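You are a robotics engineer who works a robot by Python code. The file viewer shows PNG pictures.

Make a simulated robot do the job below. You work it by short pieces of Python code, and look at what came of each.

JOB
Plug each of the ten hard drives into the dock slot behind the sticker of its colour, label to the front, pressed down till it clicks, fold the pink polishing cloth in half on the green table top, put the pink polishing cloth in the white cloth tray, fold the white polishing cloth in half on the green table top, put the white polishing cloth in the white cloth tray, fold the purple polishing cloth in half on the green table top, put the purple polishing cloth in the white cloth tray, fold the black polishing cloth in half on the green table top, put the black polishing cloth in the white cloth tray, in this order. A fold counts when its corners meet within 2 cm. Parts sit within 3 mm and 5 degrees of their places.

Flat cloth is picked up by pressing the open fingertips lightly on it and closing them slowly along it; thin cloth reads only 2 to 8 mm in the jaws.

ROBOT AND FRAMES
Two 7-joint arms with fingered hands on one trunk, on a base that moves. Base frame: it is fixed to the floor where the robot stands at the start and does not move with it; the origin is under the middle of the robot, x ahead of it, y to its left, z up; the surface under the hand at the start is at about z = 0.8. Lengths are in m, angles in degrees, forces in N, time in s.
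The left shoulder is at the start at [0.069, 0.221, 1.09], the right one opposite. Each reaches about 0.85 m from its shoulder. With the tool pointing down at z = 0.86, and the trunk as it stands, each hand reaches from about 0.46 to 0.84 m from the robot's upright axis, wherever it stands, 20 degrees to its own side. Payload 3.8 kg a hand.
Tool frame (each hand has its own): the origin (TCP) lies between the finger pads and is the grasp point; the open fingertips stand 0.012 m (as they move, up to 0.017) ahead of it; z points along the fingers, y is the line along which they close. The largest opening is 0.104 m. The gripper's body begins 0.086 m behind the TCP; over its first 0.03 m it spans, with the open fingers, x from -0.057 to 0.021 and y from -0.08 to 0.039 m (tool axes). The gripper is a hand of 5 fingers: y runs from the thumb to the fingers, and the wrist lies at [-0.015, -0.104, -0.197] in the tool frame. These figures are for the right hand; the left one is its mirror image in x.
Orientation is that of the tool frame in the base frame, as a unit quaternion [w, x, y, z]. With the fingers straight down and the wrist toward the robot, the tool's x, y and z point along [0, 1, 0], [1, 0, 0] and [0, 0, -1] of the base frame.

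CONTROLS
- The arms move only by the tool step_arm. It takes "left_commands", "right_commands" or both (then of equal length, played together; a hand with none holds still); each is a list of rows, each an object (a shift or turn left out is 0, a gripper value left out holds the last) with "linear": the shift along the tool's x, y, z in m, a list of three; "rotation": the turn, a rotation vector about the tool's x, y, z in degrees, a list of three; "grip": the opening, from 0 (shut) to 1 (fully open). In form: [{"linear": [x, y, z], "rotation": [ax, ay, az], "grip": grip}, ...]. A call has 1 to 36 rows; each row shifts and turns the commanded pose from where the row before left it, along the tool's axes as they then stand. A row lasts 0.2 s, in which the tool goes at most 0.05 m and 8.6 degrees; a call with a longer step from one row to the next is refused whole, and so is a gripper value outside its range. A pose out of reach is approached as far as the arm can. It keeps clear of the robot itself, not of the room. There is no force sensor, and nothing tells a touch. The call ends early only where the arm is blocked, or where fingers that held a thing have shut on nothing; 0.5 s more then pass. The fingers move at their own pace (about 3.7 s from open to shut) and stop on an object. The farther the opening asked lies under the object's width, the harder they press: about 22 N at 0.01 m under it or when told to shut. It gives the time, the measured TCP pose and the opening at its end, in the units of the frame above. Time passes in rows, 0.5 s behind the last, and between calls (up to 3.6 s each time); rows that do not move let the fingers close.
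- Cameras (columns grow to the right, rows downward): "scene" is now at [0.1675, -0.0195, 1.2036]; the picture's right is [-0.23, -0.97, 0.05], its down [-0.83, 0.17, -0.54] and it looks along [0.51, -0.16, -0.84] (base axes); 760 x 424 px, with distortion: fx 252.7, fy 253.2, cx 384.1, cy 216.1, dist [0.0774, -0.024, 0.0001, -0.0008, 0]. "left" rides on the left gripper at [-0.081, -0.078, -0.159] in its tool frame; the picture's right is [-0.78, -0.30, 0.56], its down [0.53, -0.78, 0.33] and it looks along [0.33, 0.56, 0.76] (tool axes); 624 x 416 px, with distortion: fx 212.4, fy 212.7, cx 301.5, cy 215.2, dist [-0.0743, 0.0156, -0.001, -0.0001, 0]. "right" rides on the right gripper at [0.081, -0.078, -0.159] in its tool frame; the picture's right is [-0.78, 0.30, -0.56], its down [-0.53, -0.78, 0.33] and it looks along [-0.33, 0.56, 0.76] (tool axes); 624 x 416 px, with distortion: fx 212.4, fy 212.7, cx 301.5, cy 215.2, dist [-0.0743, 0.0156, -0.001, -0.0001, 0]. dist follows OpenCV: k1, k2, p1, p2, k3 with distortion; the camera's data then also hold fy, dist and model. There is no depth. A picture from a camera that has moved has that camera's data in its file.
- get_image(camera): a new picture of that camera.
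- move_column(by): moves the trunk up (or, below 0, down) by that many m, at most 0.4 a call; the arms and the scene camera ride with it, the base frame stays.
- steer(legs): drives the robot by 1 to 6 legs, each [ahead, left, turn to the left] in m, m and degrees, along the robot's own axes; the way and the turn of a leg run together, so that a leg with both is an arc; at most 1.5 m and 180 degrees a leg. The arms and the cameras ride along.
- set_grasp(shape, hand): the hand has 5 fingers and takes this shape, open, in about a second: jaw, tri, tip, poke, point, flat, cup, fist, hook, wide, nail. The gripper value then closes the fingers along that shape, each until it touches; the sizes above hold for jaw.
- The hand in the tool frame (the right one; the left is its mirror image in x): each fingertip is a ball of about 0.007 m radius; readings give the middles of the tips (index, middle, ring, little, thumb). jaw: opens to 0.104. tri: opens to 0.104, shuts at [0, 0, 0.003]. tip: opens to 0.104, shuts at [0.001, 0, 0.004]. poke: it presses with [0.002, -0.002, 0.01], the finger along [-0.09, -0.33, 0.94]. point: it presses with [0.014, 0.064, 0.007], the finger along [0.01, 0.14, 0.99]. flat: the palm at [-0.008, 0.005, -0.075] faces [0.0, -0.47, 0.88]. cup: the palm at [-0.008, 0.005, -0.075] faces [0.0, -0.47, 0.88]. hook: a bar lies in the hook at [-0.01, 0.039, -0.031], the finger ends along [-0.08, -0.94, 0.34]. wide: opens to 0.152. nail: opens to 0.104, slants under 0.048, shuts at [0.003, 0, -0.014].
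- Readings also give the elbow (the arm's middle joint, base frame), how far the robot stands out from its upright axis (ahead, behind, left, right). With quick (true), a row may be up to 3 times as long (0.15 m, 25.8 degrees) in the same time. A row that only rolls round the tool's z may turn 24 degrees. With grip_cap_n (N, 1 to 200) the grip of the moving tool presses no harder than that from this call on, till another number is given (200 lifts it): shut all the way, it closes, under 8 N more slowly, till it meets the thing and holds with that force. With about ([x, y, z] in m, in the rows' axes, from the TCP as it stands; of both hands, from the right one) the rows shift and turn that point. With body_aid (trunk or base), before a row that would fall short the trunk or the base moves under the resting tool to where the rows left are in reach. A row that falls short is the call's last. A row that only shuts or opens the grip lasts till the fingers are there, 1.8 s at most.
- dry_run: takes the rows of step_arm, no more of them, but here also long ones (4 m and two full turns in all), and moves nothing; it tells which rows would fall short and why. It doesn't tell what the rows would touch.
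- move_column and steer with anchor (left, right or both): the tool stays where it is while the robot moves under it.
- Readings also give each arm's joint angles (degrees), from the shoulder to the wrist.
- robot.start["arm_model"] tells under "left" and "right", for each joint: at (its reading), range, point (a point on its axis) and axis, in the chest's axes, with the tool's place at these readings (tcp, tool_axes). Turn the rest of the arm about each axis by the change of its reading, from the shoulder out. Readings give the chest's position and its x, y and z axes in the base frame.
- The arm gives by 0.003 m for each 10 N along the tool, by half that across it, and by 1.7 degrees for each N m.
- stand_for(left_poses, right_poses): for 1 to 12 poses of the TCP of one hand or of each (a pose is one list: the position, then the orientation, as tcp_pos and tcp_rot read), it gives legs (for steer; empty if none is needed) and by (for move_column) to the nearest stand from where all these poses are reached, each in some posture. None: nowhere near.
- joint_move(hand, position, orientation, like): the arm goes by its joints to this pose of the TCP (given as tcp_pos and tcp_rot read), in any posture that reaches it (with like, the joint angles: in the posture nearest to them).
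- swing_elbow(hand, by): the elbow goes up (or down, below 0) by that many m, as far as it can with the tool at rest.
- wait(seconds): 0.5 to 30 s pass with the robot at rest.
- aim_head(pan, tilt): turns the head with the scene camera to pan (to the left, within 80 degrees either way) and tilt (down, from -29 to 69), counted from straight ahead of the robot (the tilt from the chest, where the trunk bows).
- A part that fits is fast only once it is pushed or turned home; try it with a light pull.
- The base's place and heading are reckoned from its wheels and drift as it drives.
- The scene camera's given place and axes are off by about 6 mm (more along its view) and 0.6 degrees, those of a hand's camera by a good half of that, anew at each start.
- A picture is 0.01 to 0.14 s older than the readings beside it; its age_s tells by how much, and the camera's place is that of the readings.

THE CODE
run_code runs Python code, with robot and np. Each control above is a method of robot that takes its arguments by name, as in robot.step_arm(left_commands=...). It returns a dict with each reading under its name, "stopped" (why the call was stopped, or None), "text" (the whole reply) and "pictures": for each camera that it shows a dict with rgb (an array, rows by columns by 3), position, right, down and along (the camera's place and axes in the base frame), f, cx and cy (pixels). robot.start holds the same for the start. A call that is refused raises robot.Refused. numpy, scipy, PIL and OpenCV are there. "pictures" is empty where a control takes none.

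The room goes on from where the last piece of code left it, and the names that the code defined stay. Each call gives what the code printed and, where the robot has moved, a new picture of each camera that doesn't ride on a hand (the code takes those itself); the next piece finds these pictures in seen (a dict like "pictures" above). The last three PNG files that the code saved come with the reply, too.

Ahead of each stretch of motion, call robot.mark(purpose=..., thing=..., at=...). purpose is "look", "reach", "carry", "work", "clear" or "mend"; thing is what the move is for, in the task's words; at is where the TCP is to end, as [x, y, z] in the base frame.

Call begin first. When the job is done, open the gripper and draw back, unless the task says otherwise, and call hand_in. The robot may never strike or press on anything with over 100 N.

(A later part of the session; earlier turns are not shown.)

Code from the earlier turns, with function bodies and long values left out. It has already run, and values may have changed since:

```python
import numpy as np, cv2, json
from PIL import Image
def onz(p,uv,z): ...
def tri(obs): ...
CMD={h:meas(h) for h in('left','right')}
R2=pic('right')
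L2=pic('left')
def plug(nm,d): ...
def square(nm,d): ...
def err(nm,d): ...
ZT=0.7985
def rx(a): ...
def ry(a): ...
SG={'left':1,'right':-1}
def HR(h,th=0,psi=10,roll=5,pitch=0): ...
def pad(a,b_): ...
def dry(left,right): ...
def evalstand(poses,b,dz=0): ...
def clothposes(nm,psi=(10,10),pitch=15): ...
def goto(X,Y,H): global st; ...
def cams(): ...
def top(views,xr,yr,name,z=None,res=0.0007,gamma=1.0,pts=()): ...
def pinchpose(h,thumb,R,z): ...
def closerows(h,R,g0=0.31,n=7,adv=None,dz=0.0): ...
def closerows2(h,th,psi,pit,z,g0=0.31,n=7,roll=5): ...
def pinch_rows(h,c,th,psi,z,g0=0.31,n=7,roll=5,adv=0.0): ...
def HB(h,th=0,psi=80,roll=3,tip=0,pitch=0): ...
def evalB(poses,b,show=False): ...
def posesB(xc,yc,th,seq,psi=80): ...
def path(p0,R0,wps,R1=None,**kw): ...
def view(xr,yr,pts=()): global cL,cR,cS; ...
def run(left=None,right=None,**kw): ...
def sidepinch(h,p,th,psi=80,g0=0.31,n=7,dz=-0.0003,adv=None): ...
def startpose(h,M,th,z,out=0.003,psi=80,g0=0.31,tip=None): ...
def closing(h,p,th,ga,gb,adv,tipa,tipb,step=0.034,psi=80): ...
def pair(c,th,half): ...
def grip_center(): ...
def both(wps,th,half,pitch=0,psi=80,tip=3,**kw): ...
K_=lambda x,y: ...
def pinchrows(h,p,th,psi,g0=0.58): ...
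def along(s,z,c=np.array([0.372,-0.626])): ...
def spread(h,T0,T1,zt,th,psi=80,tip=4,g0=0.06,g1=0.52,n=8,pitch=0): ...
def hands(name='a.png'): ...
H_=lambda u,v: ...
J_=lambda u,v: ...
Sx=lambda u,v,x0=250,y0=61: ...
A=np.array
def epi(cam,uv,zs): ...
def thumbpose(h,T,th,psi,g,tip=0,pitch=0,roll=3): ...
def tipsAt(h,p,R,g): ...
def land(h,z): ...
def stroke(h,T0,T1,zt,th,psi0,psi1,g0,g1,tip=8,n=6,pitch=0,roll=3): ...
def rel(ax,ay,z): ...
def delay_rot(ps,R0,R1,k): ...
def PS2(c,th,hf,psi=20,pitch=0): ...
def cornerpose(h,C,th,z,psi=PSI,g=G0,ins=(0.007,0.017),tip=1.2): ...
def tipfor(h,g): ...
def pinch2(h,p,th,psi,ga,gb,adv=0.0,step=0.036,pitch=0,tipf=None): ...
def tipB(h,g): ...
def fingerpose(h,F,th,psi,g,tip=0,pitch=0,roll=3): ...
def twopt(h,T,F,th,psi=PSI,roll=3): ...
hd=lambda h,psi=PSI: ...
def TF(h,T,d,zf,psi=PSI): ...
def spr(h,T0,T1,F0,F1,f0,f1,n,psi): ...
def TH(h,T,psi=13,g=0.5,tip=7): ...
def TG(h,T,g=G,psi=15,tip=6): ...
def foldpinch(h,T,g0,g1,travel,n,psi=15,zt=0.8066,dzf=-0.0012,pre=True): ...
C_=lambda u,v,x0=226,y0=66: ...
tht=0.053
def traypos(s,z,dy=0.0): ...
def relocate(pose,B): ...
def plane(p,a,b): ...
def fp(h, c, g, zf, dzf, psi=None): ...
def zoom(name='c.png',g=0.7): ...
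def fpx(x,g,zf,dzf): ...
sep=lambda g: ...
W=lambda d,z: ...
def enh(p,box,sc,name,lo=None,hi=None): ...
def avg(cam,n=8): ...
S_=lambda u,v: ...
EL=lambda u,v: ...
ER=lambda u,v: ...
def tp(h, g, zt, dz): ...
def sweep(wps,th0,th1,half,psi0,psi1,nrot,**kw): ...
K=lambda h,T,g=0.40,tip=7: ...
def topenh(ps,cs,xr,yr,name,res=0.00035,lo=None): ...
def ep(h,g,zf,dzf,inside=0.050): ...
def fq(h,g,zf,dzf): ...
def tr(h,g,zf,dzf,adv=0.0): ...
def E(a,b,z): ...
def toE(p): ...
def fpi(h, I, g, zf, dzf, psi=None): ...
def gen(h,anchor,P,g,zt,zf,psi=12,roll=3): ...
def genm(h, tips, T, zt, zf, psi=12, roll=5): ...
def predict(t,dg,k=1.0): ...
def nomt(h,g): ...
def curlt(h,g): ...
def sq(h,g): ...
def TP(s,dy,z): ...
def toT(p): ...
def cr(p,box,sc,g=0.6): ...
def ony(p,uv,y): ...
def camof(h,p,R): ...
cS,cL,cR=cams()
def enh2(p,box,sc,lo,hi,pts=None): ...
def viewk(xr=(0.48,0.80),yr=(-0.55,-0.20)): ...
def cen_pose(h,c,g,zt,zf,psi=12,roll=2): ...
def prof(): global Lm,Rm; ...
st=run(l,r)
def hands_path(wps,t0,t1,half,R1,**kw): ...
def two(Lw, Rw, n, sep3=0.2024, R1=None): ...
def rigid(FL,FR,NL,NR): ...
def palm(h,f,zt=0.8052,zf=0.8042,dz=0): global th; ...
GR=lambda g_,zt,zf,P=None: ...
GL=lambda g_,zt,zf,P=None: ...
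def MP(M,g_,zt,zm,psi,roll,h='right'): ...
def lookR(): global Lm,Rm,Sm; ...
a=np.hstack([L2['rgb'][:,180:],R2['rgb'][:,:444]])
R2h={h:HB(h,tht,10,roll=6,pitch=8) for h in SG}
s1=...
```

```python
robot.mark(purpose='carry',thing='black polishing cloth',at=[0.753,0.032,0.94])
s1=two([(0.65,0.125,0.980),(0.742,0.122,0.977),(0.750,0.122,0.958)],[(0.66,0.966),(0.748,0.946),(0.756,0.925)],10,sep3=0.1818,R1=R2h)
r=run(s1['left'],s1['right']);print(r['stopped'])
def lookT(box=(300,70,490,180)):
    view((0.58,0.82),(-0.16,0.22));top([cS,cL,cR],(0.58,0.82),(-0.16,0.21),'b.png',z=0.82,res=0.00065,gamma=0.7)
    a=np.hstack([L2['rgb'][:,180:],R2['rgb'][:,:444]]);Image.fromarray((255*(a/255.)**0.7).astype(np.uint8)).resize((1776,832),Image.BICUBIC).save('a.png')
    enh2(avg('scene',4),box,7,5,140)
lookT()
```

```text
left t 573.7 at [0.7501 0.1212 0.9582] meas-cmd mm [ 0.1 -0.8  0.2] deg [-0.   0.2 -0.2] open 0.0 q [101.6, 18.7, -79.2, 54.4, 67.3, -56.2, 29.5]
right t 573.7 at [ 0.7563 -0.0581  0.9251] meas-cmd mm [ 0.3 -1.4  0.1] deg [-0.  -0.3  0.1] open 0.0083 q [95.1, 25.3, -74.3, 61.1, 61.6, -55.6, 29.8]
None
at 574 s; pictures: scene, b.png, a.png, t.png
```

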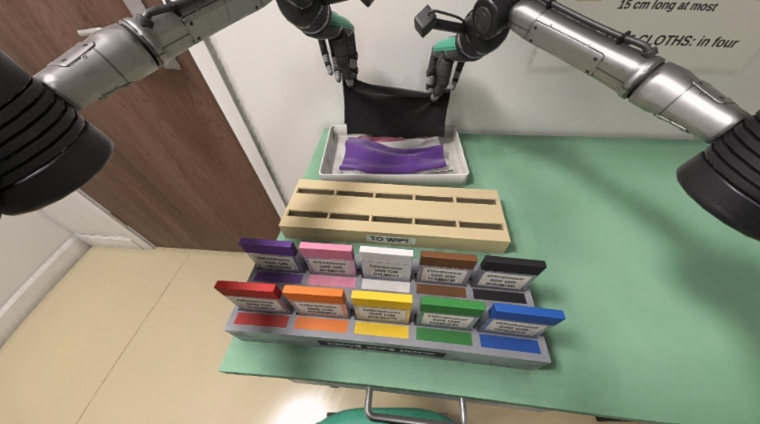

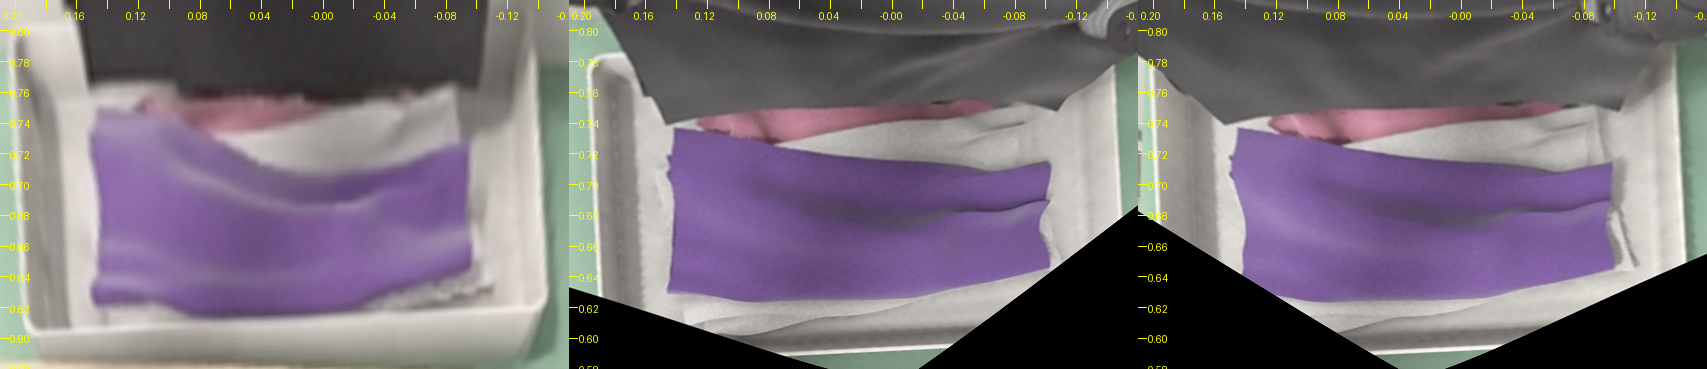

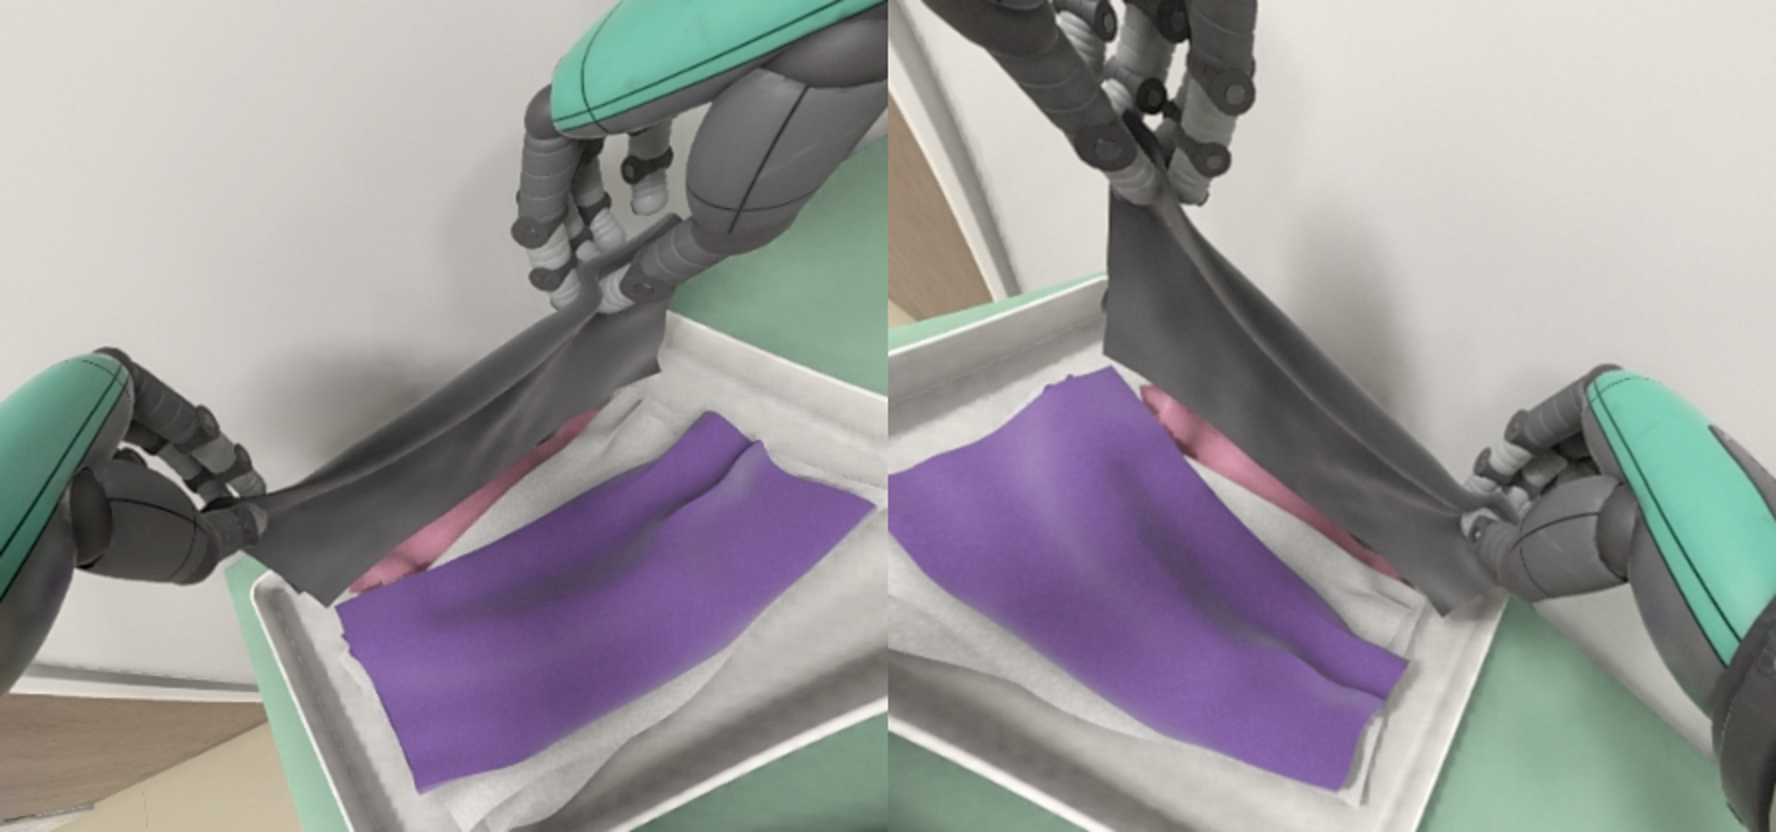

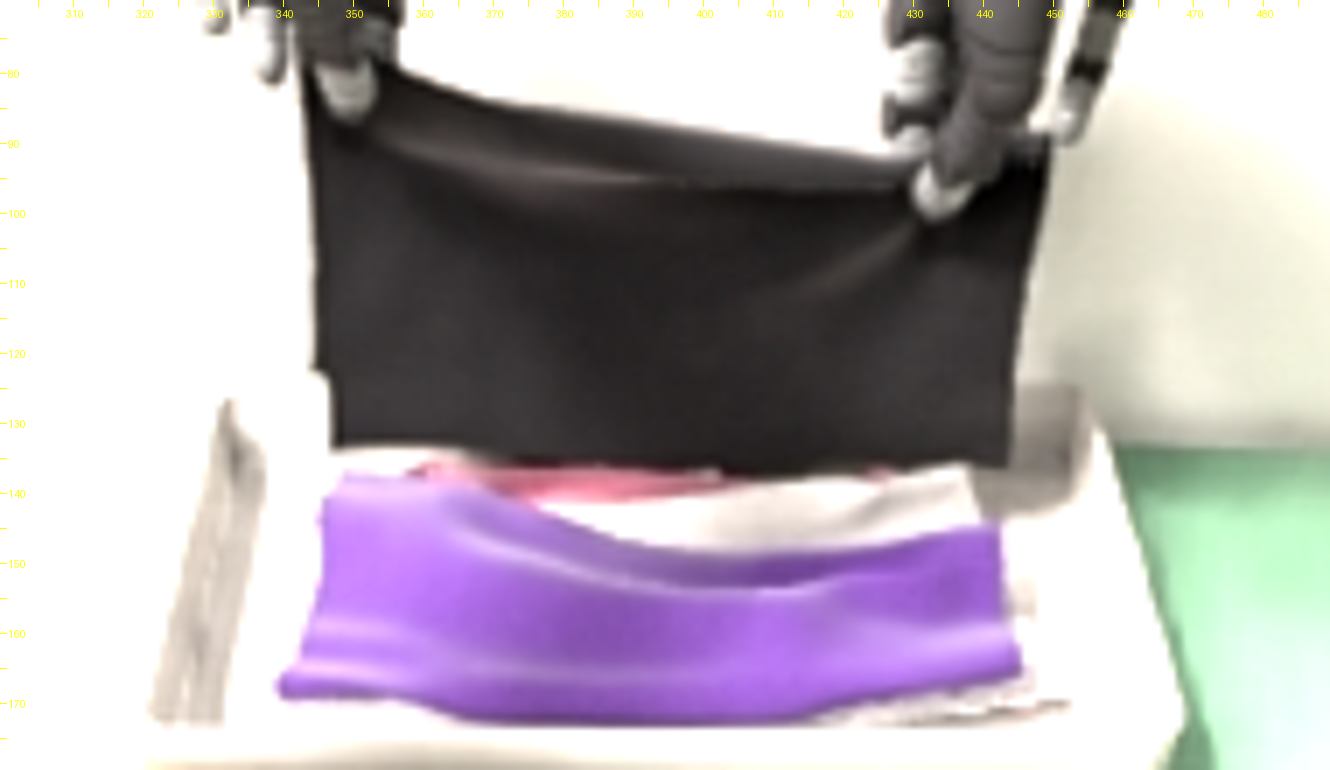

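```python
print('NL',tri([(cS,(347,133.2)),(cL,(344.5,304)),(cR,(107.5,176.5))]))
print('FL',tri([(cS,(344,122.2)),(cL,(336,297)),(cR,(107,151))]))
print('NR',tri([(cS,(443.2,136)),(cL,(509.5,186)),(cR,(278,308))]))
print('pTL',tri([(cS,(348,137.2)),(cL,(347.5,303)),(cR,(111.5,183))]))
print('pBL',tri([(cL,(350.5,317.5)),(cR,(91,187.5))]))
print('pTR',tri([(cS,(442,144)),(cL,(534,205)),(cR,(260.5,330.5))]))
print('wTR',tri([(cS,(437.5,136)),(cL,(501,194)),(cR,(269,299))]))
print('pFoldL',tri([(cS,(339,168)),(cL,(390,397))]))
print('pFoldR',tri([(cS,(445,164.5)),(cL,(618,252)),(cR,(226.5,395))]))
```

```text
NL (array([0.73091462, 0.14122934, 0.84104276]), [array([1.3, 0.6]), array([-1.6,  0.2]), array([-1.4, -0.9])])
FL (array([0.73530709, 0.1435299 , 0.86936647]), [array([ 2.1, -0. ]), array([-5.8,  0.9]), array([-1.7,  3.4])])
NR (array([ 0.74203836, -0.09749664,  0.83488558]), [array([ 0.6, -0.2]), array([-0.3, -0.1]), array([-1.3, -0.4])])
pTL (array([0.73389013, 0.14075876, 0.82779906]), [array([1.3, 0.5]), array([-1.4,  0.6]), array([-0.9, -1.1])])
pBL (array([0.71518801, 0.14285382, 0.83067632]), [array([0.1, 0.1]), array([ 0.2, -0.1])])
pTR (array([ 0.71027211, -0.09280087,  0.83429271]), [array([ 0.9, -0.3]), array([-0.4,  0.9]), array([-0.9, -0.8])])
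wTR (array([ 0.74144654, -0.08302179,  0.8355328 ]), [array([ 0.5, -0.4]), array([-2.4, -0.5]), array([-1.4,  1.7])])
pFoldL (array([0.62874533, 0.14849889, 0.81713458]), [array([1. , 0.2]), array([-1.9,  1.1])])
pFoldR (array([ 0.64611035, -0.09767397,  0.82532053]), [array([ 1.5, -0.6]), array([-2.7,  1.4]), array([-1.8, -0.6])])
at 574 s; pictures: none, as the robot has not moved
```

```python
robot.mark(purpose='carry',thing='black polishing cloth',at=[0.652,0.012,0.85])
s1=two([(0.755,0.104,0.955),(0.748,0.103,0.945),(0.725,0.103,0.938),(0.706,0.103,0.932)],[(0.761,0.927),(0.752,0.921),(0.730,0.913),(0.712,0.905)],7,sep3=0.1818)
r=run(s1['left'],s1['right']);print(r['stopped'])
lookT((300,85,490,195))
```

```text
left t 575.7 at [0.7056 0.1026 0.9321] meas-cmd mm [-0.4 -0.4  0.1] deg [-0.  -0.1 -0. ] open 0.0 q [99.6, 26.2, -82.3, 72.8, 60.6, -57.4, 43.2]
right t 575.7 at [ 0.7122 -0.0778  0.9055] meas-cmd mm [ 0.2 -1.1  0.5] deg [-0.2 -0.3 -0.1] open 0.0083 q [92.7, 36.3, -76.8, 78.6, 58.6, -56.0, 38.5]
None
at 576 s; pictures: scene, b.png, a.png, t.png
```

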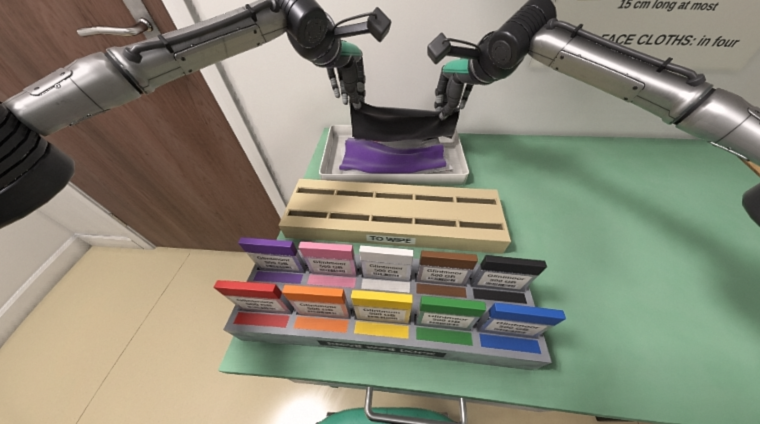

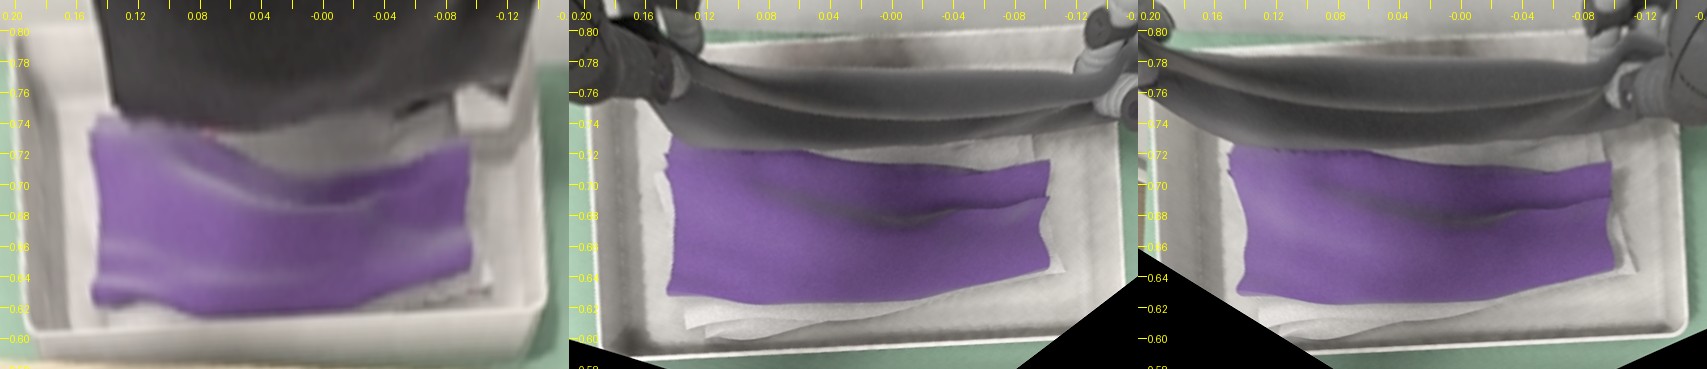

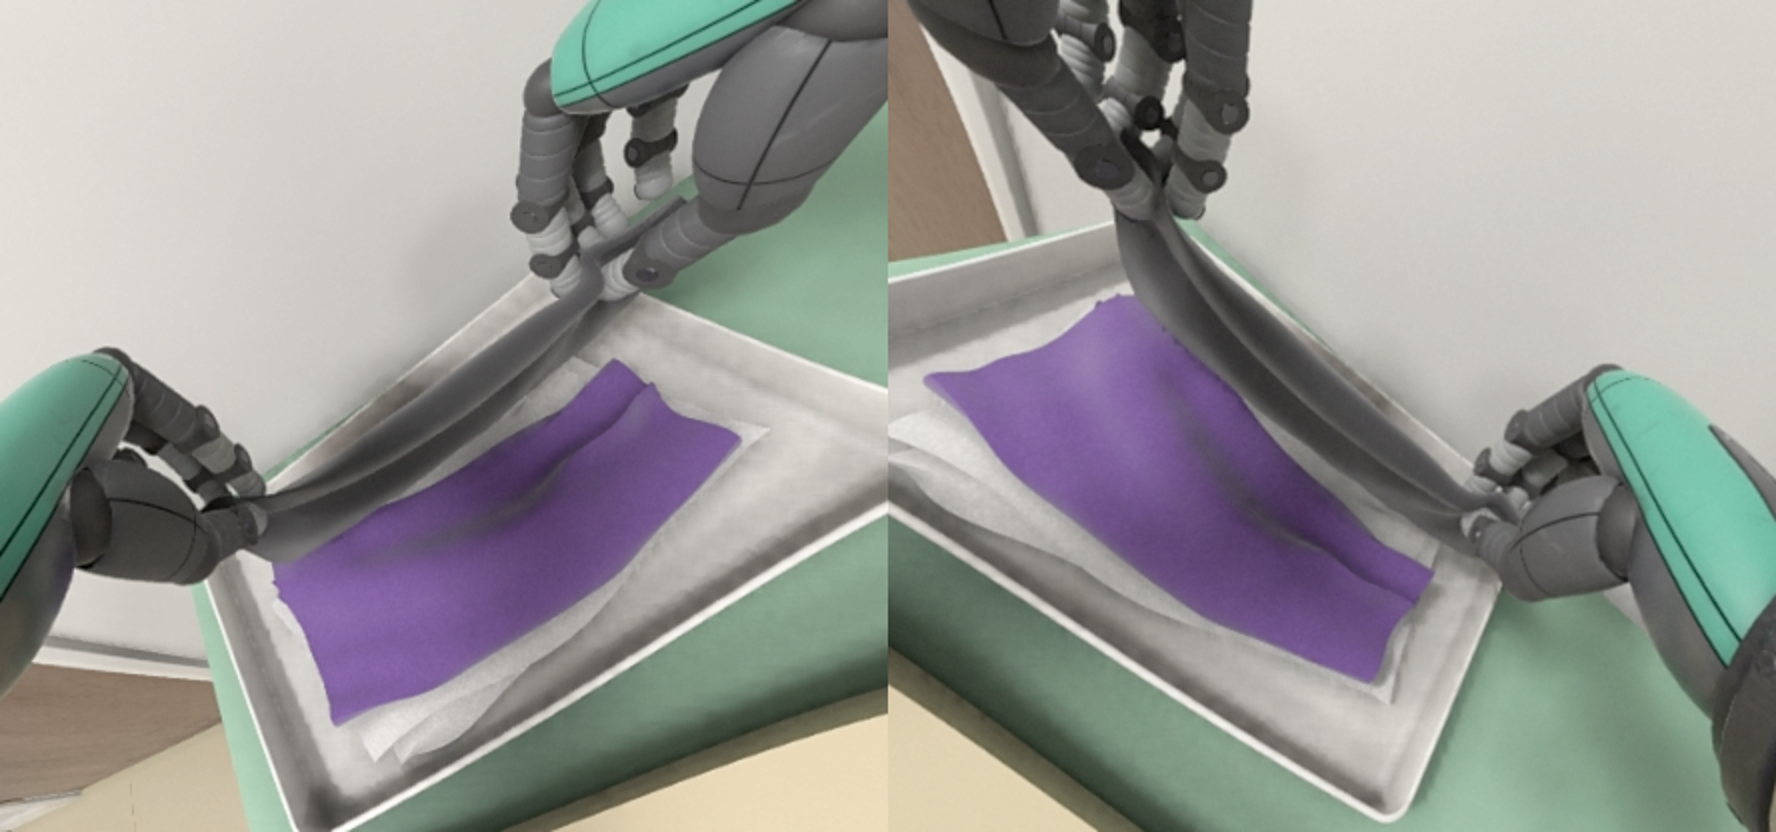

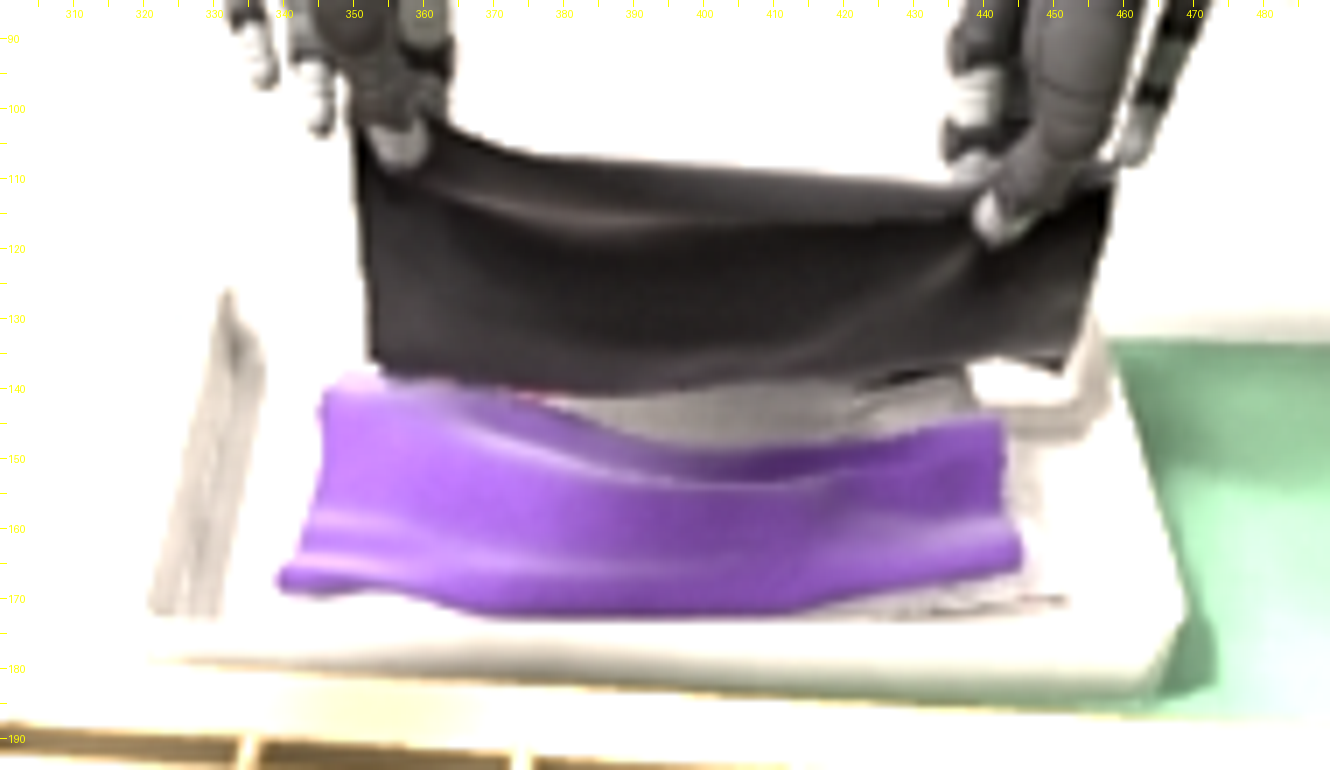

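```python
s1=two([(0.722,0.103,0.927),(0.740,0.1025,0.917)],[(0.715,0.904),(0.717,0.902)],4,sep3=0.1818)
r=run(s1['left'],s1['right']);print(r['stopped'])
lookT((300,85,490,195))
```

```text
left t 577.2 at [0.7395 0.1021 0.9176] meas-cmd mm [-0.5 -0.4  0.6] deg [-0.1  0.1 -0.2] open 0.0 q [98.3, 19.4, -81.4, 59.4, 62.7, -53.8, 36.0]
right t 577.2 at [ 0.7171 -0.0787  0.9028] meas-cmd mm [ 0.1 -1.5  0.8] deg [-0.  -0.3  0.1] open 0.0083 q [92.5, 35.6, -76.7, 77.0, 58.9, -55.4, 37.5]
None
at 577 s; pictures: scene, b.png, a.png, t.png
```

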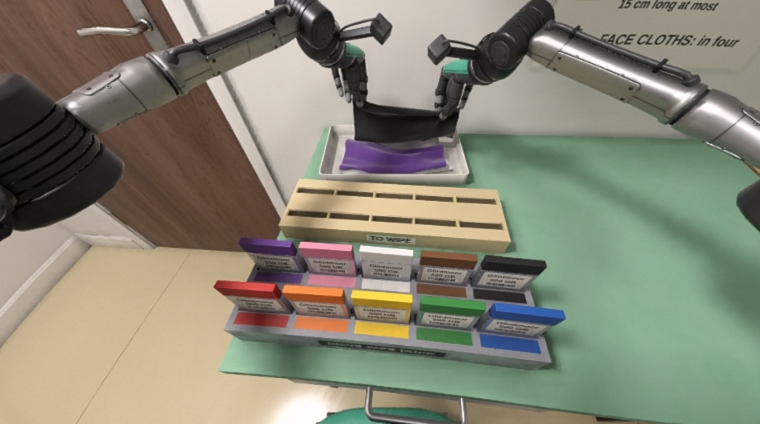

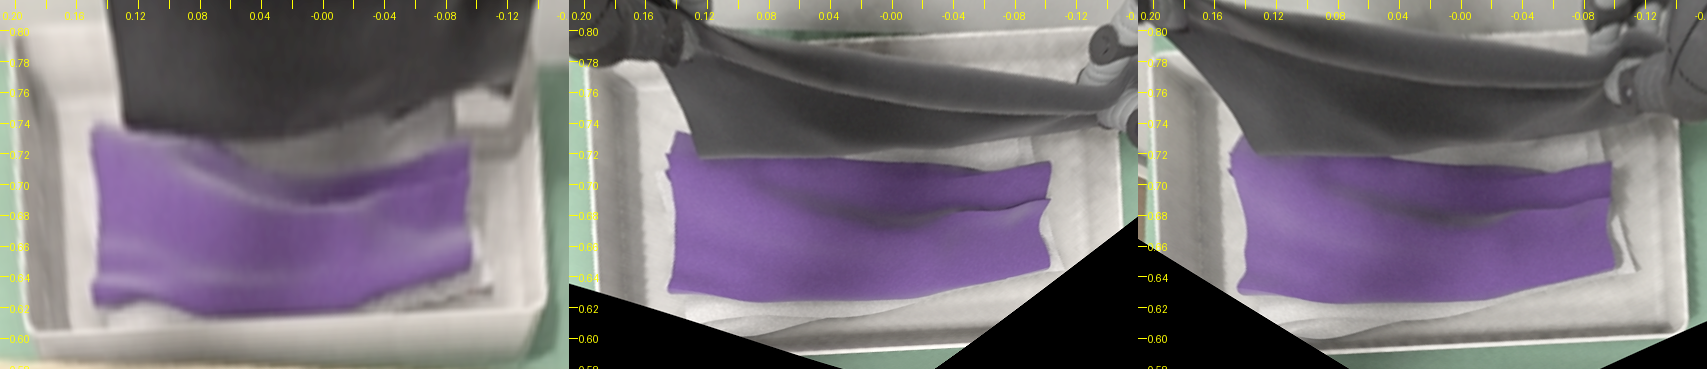

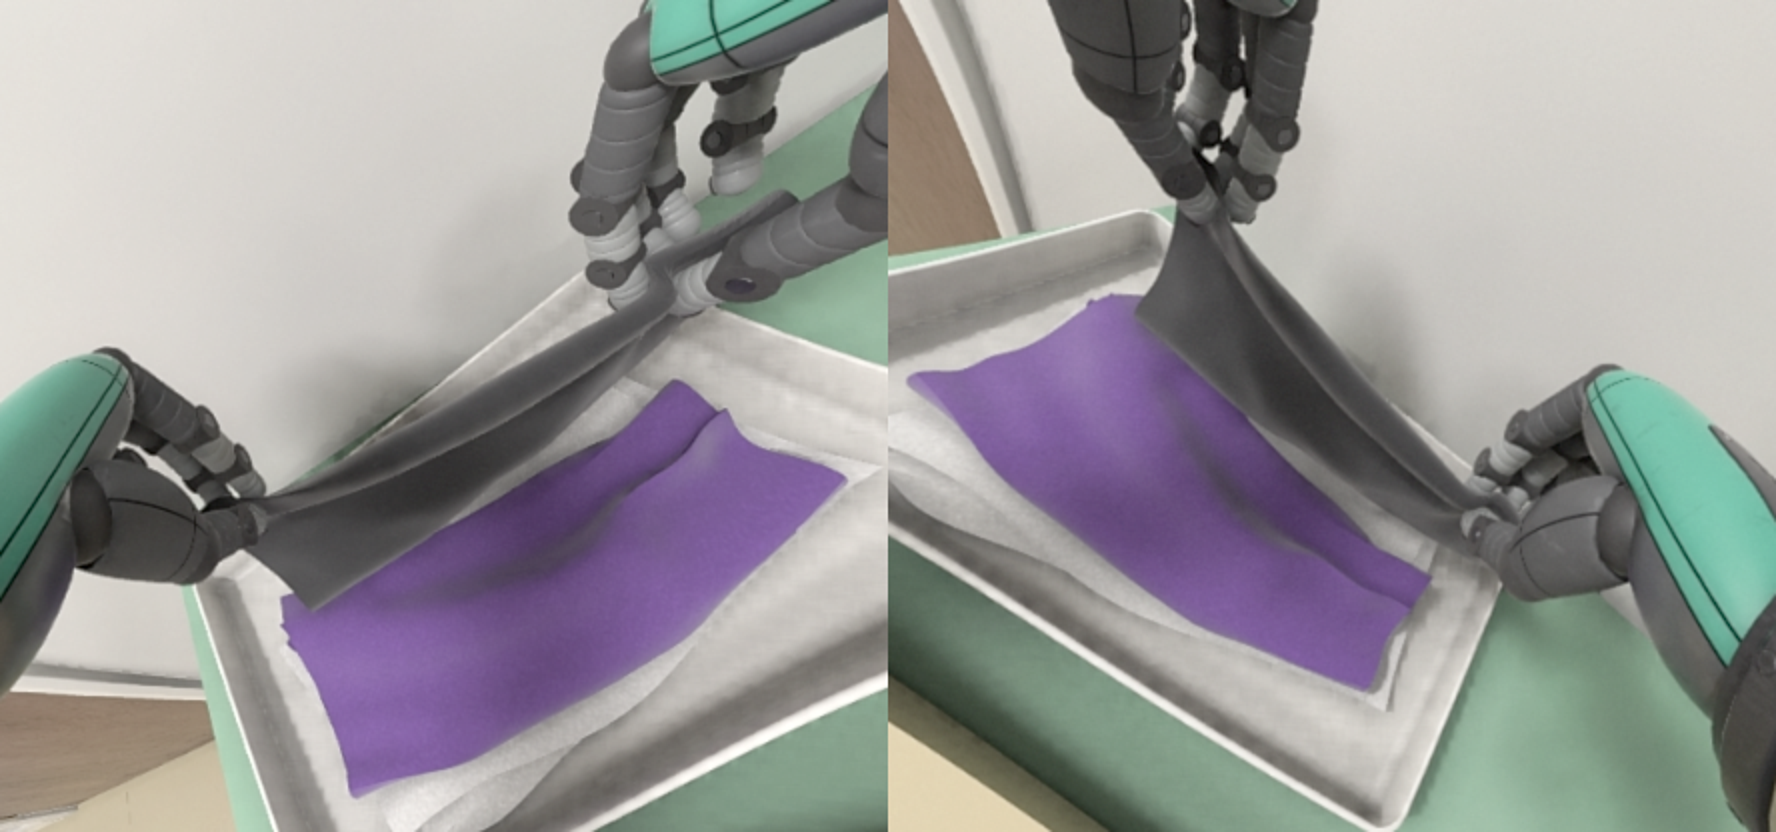

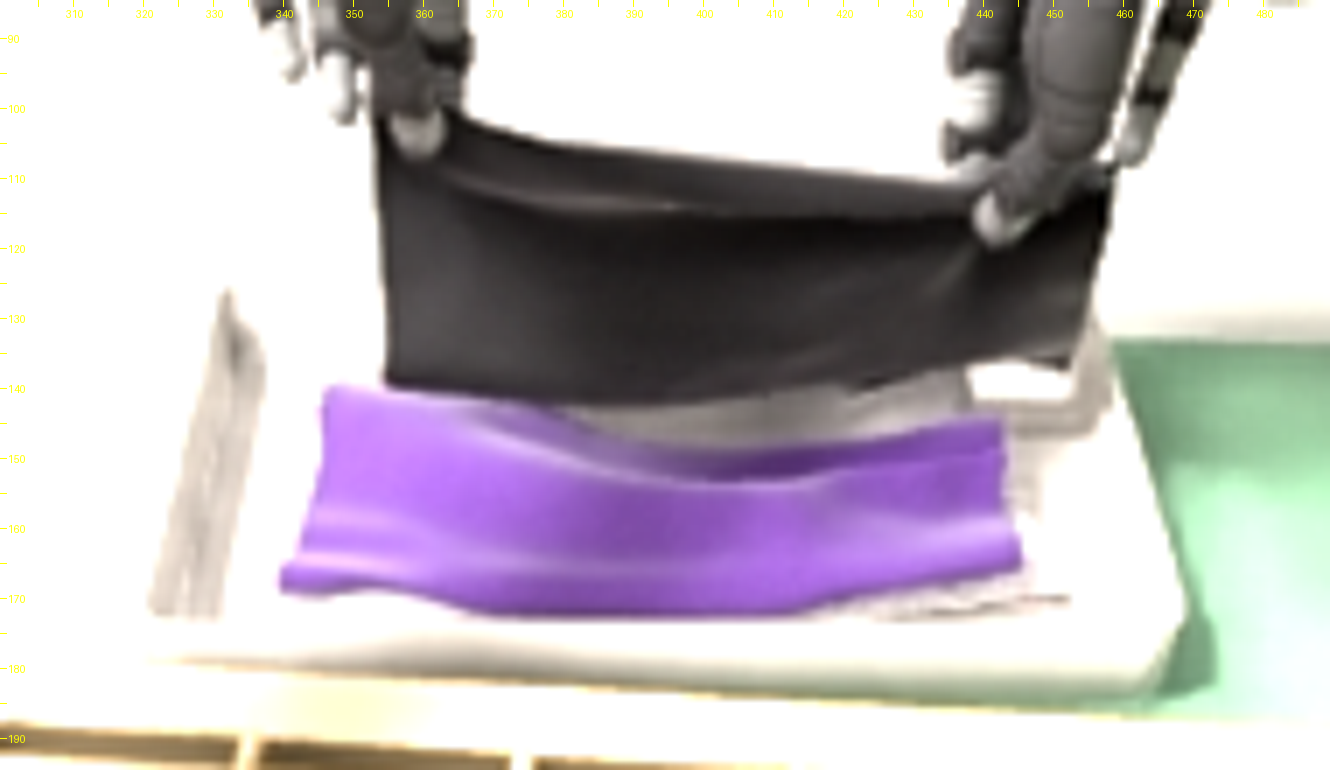

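```python
R3h={h:HB(h,tht,10,roll=6,pitch=16) for h in SG}
s1=two([(0.722,0.103,0.910),(0.698,0.103,0.896),(0.675,0.103,0.875),(0.663,0.103,0.857)],[(0.706,0.895),(0.690,0.884),(0.675,0.868),(0.668,0.857)],9,sep3=0.1815,R1=R3h)
if dry(s1['left'],s1['right']):
    r=run(s1['left'],s1['right']);print(r['stopped'])
    lookT((300,100,490,210))
```

```text
every row is in reach
left t 579.5 at [0.6625 0.1022 0.8583] meas-cmd mm [-0.5 -0.8  1.3] deg [-0.1  0.1 -0.1] open 0.0 q [90.4, 35.6, -86.3, 92.0, 37.5, -51.8, 62.5]
right t 579.5 at [ 0.6679 -0.0789  0.8579] meas-cmd mm [-0.1 -0.5  0.9] deg [ 0.  -0.1  0.1] open 0.0083 q [84.9, 45.8, -79.5, 96.9, 39.2, -50.1, 55.5]
None
at 580 s; pictures: scene, b.png, a.png, t.png
```

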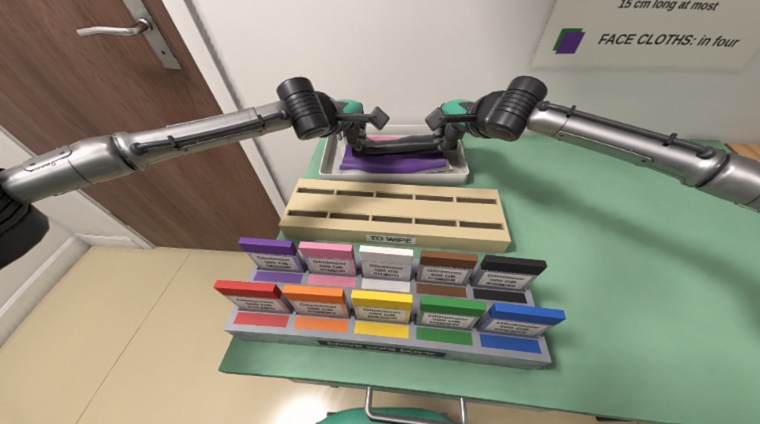

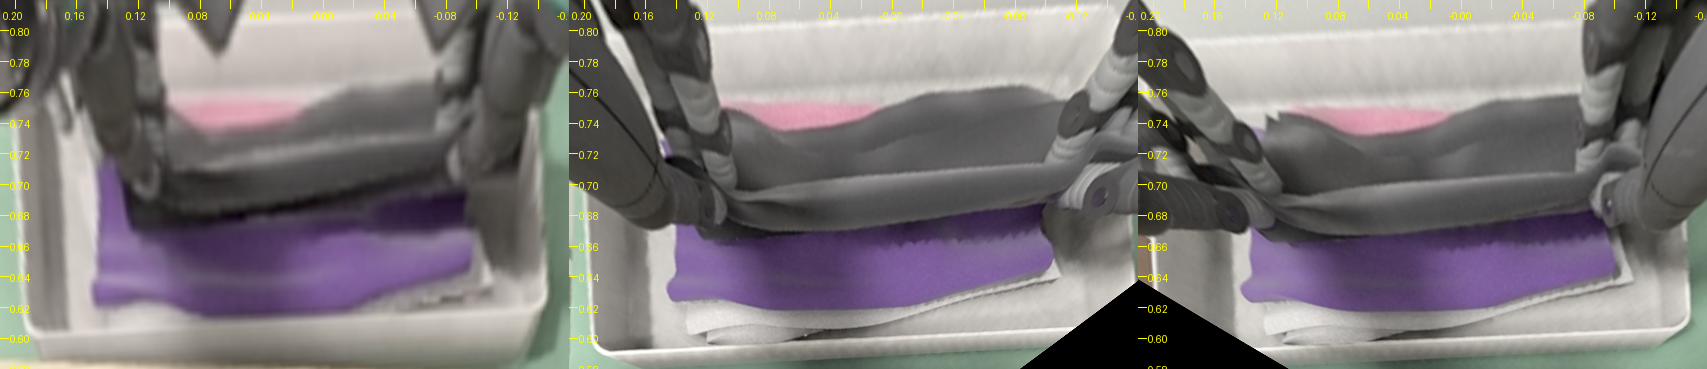

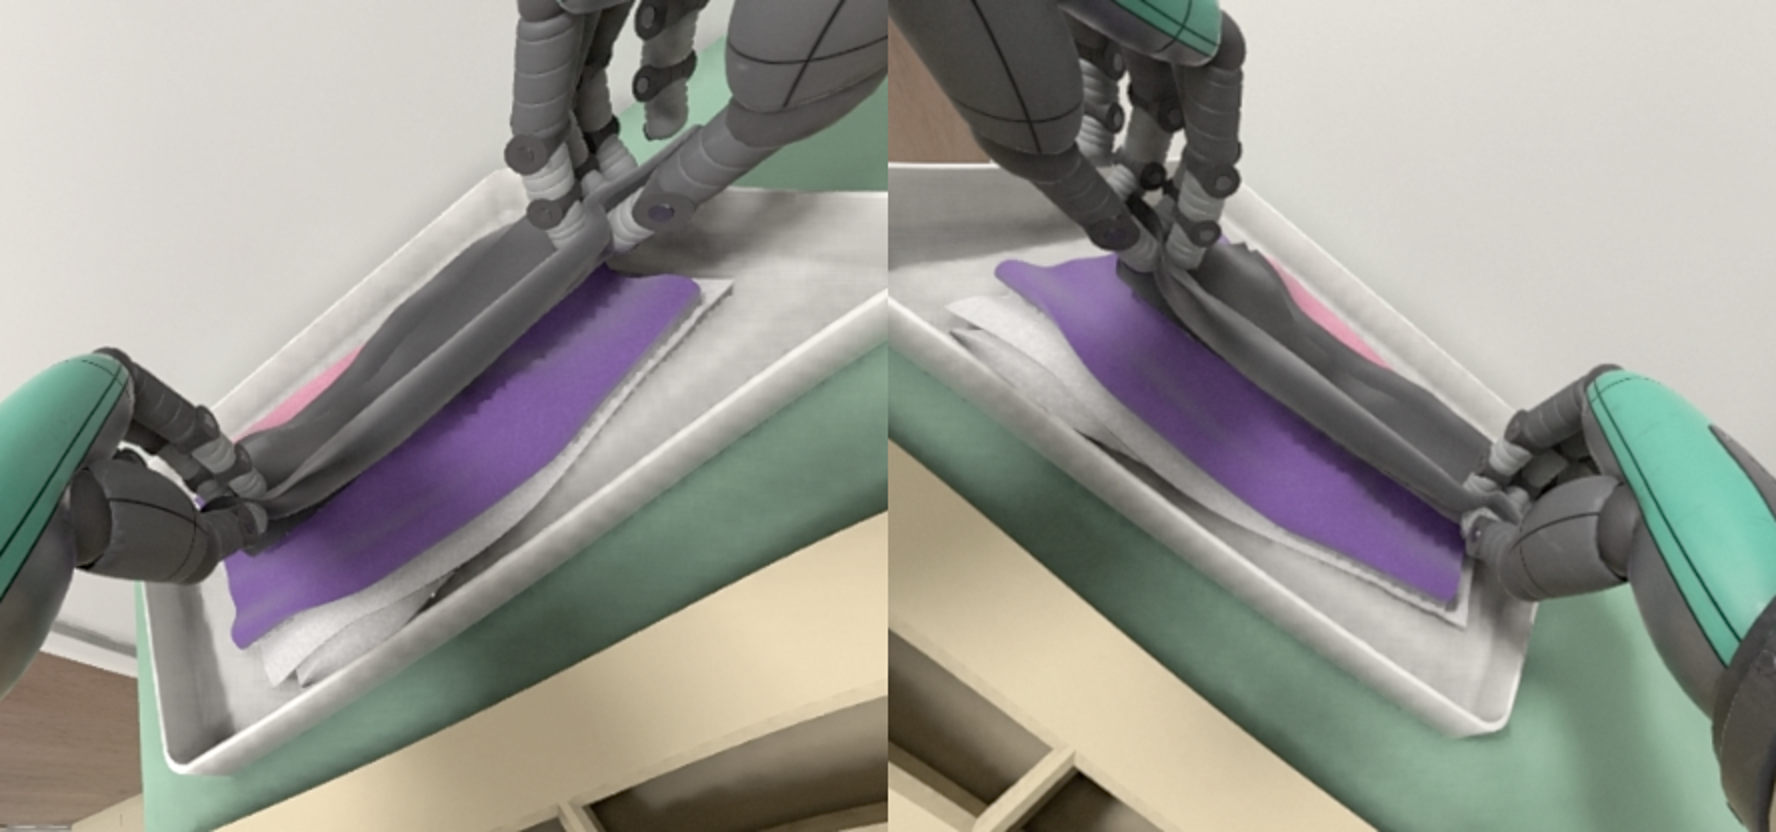

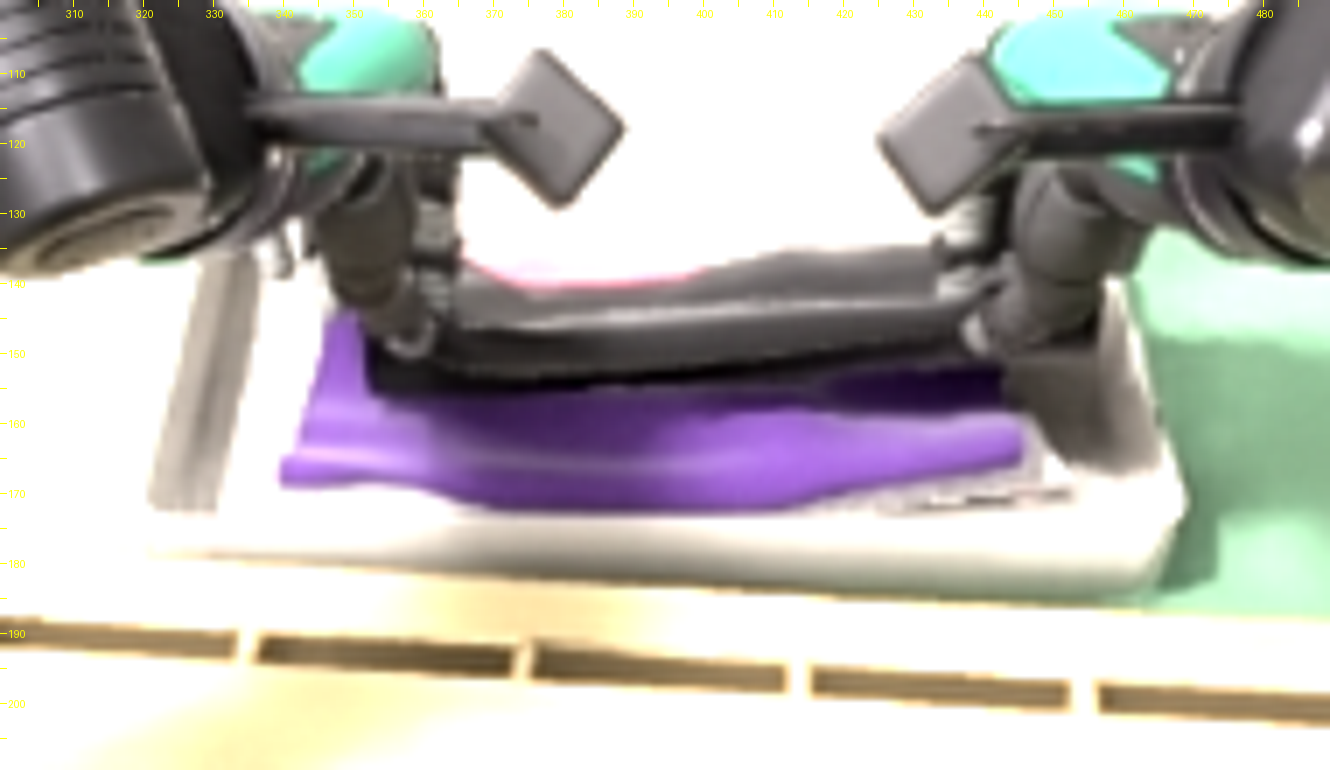

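```python
Rm=avg('right',8);enh2(Rm,(140,95,220,165),9,10,160);import shutil;shutil.copy('t.png','w.png')
robot.mark(purpose='clear',thing='black polishing cloth',at=[0.64,0.012,0.90])
rows={}
for h in SG:
    p,R=CMD[h];p=p+A([-0.002,0,-0.005]);yb=R[:,1].copy();yb[2]=0
    rows[h]=[(p,R)]+[(p-yb*0.052*g_*0.85+A([0,0,0.052*g_*0.12]),R,g_) for g_ in (0.12,0.18,0.24,0.30,0.36,0.41)]
    q=rows[h][-1][0]
    rows[h]+=[(q,R),(q+A([-0.003,0,0.010]),R),(q+A([-0.006,0,0.028]),R),(q+A([-0.008,0,0.048]),R)]
    print((nomt(h,0.41)@R.T+q)[[0,1,4]].round(3).tolist())
r=run(rows['left'],rows['right'],grip_cap_n=200);print(r['stopped'])
lookT((300,100,490,210))
```

```text
[[0.671, 0.095, 0.859], [0.673, 0.112, 0.858], [0.617, 0.109, 0.844]]
[[0.675, -0.07, 0.859], [0.679, -0.086, 0.858], [0.623, -0.089, 0.844]]
left t 582.3 at [0.635  0.1044 0.9032] meas-cmd mm [-0.7 -0.8  0.6] deg [0.1 0.1 0. ] open 0.0418 q [93.9, 39.8, -84.3, 100.7, 41.1, -57.8, 62.5]
right t 582.3 at [ 0.6402 -0.0841  0.9033] meas-cmd mm [-0.8 -1.6  0.7] deg [-0.   0.1  0.1] open 0.0421 q [87.1, 50.2, -76.3, 105.5, 42.8, -56.5, 55.1]
None
at 582 s; pictures: scene, b.png, a.png, t.png
```

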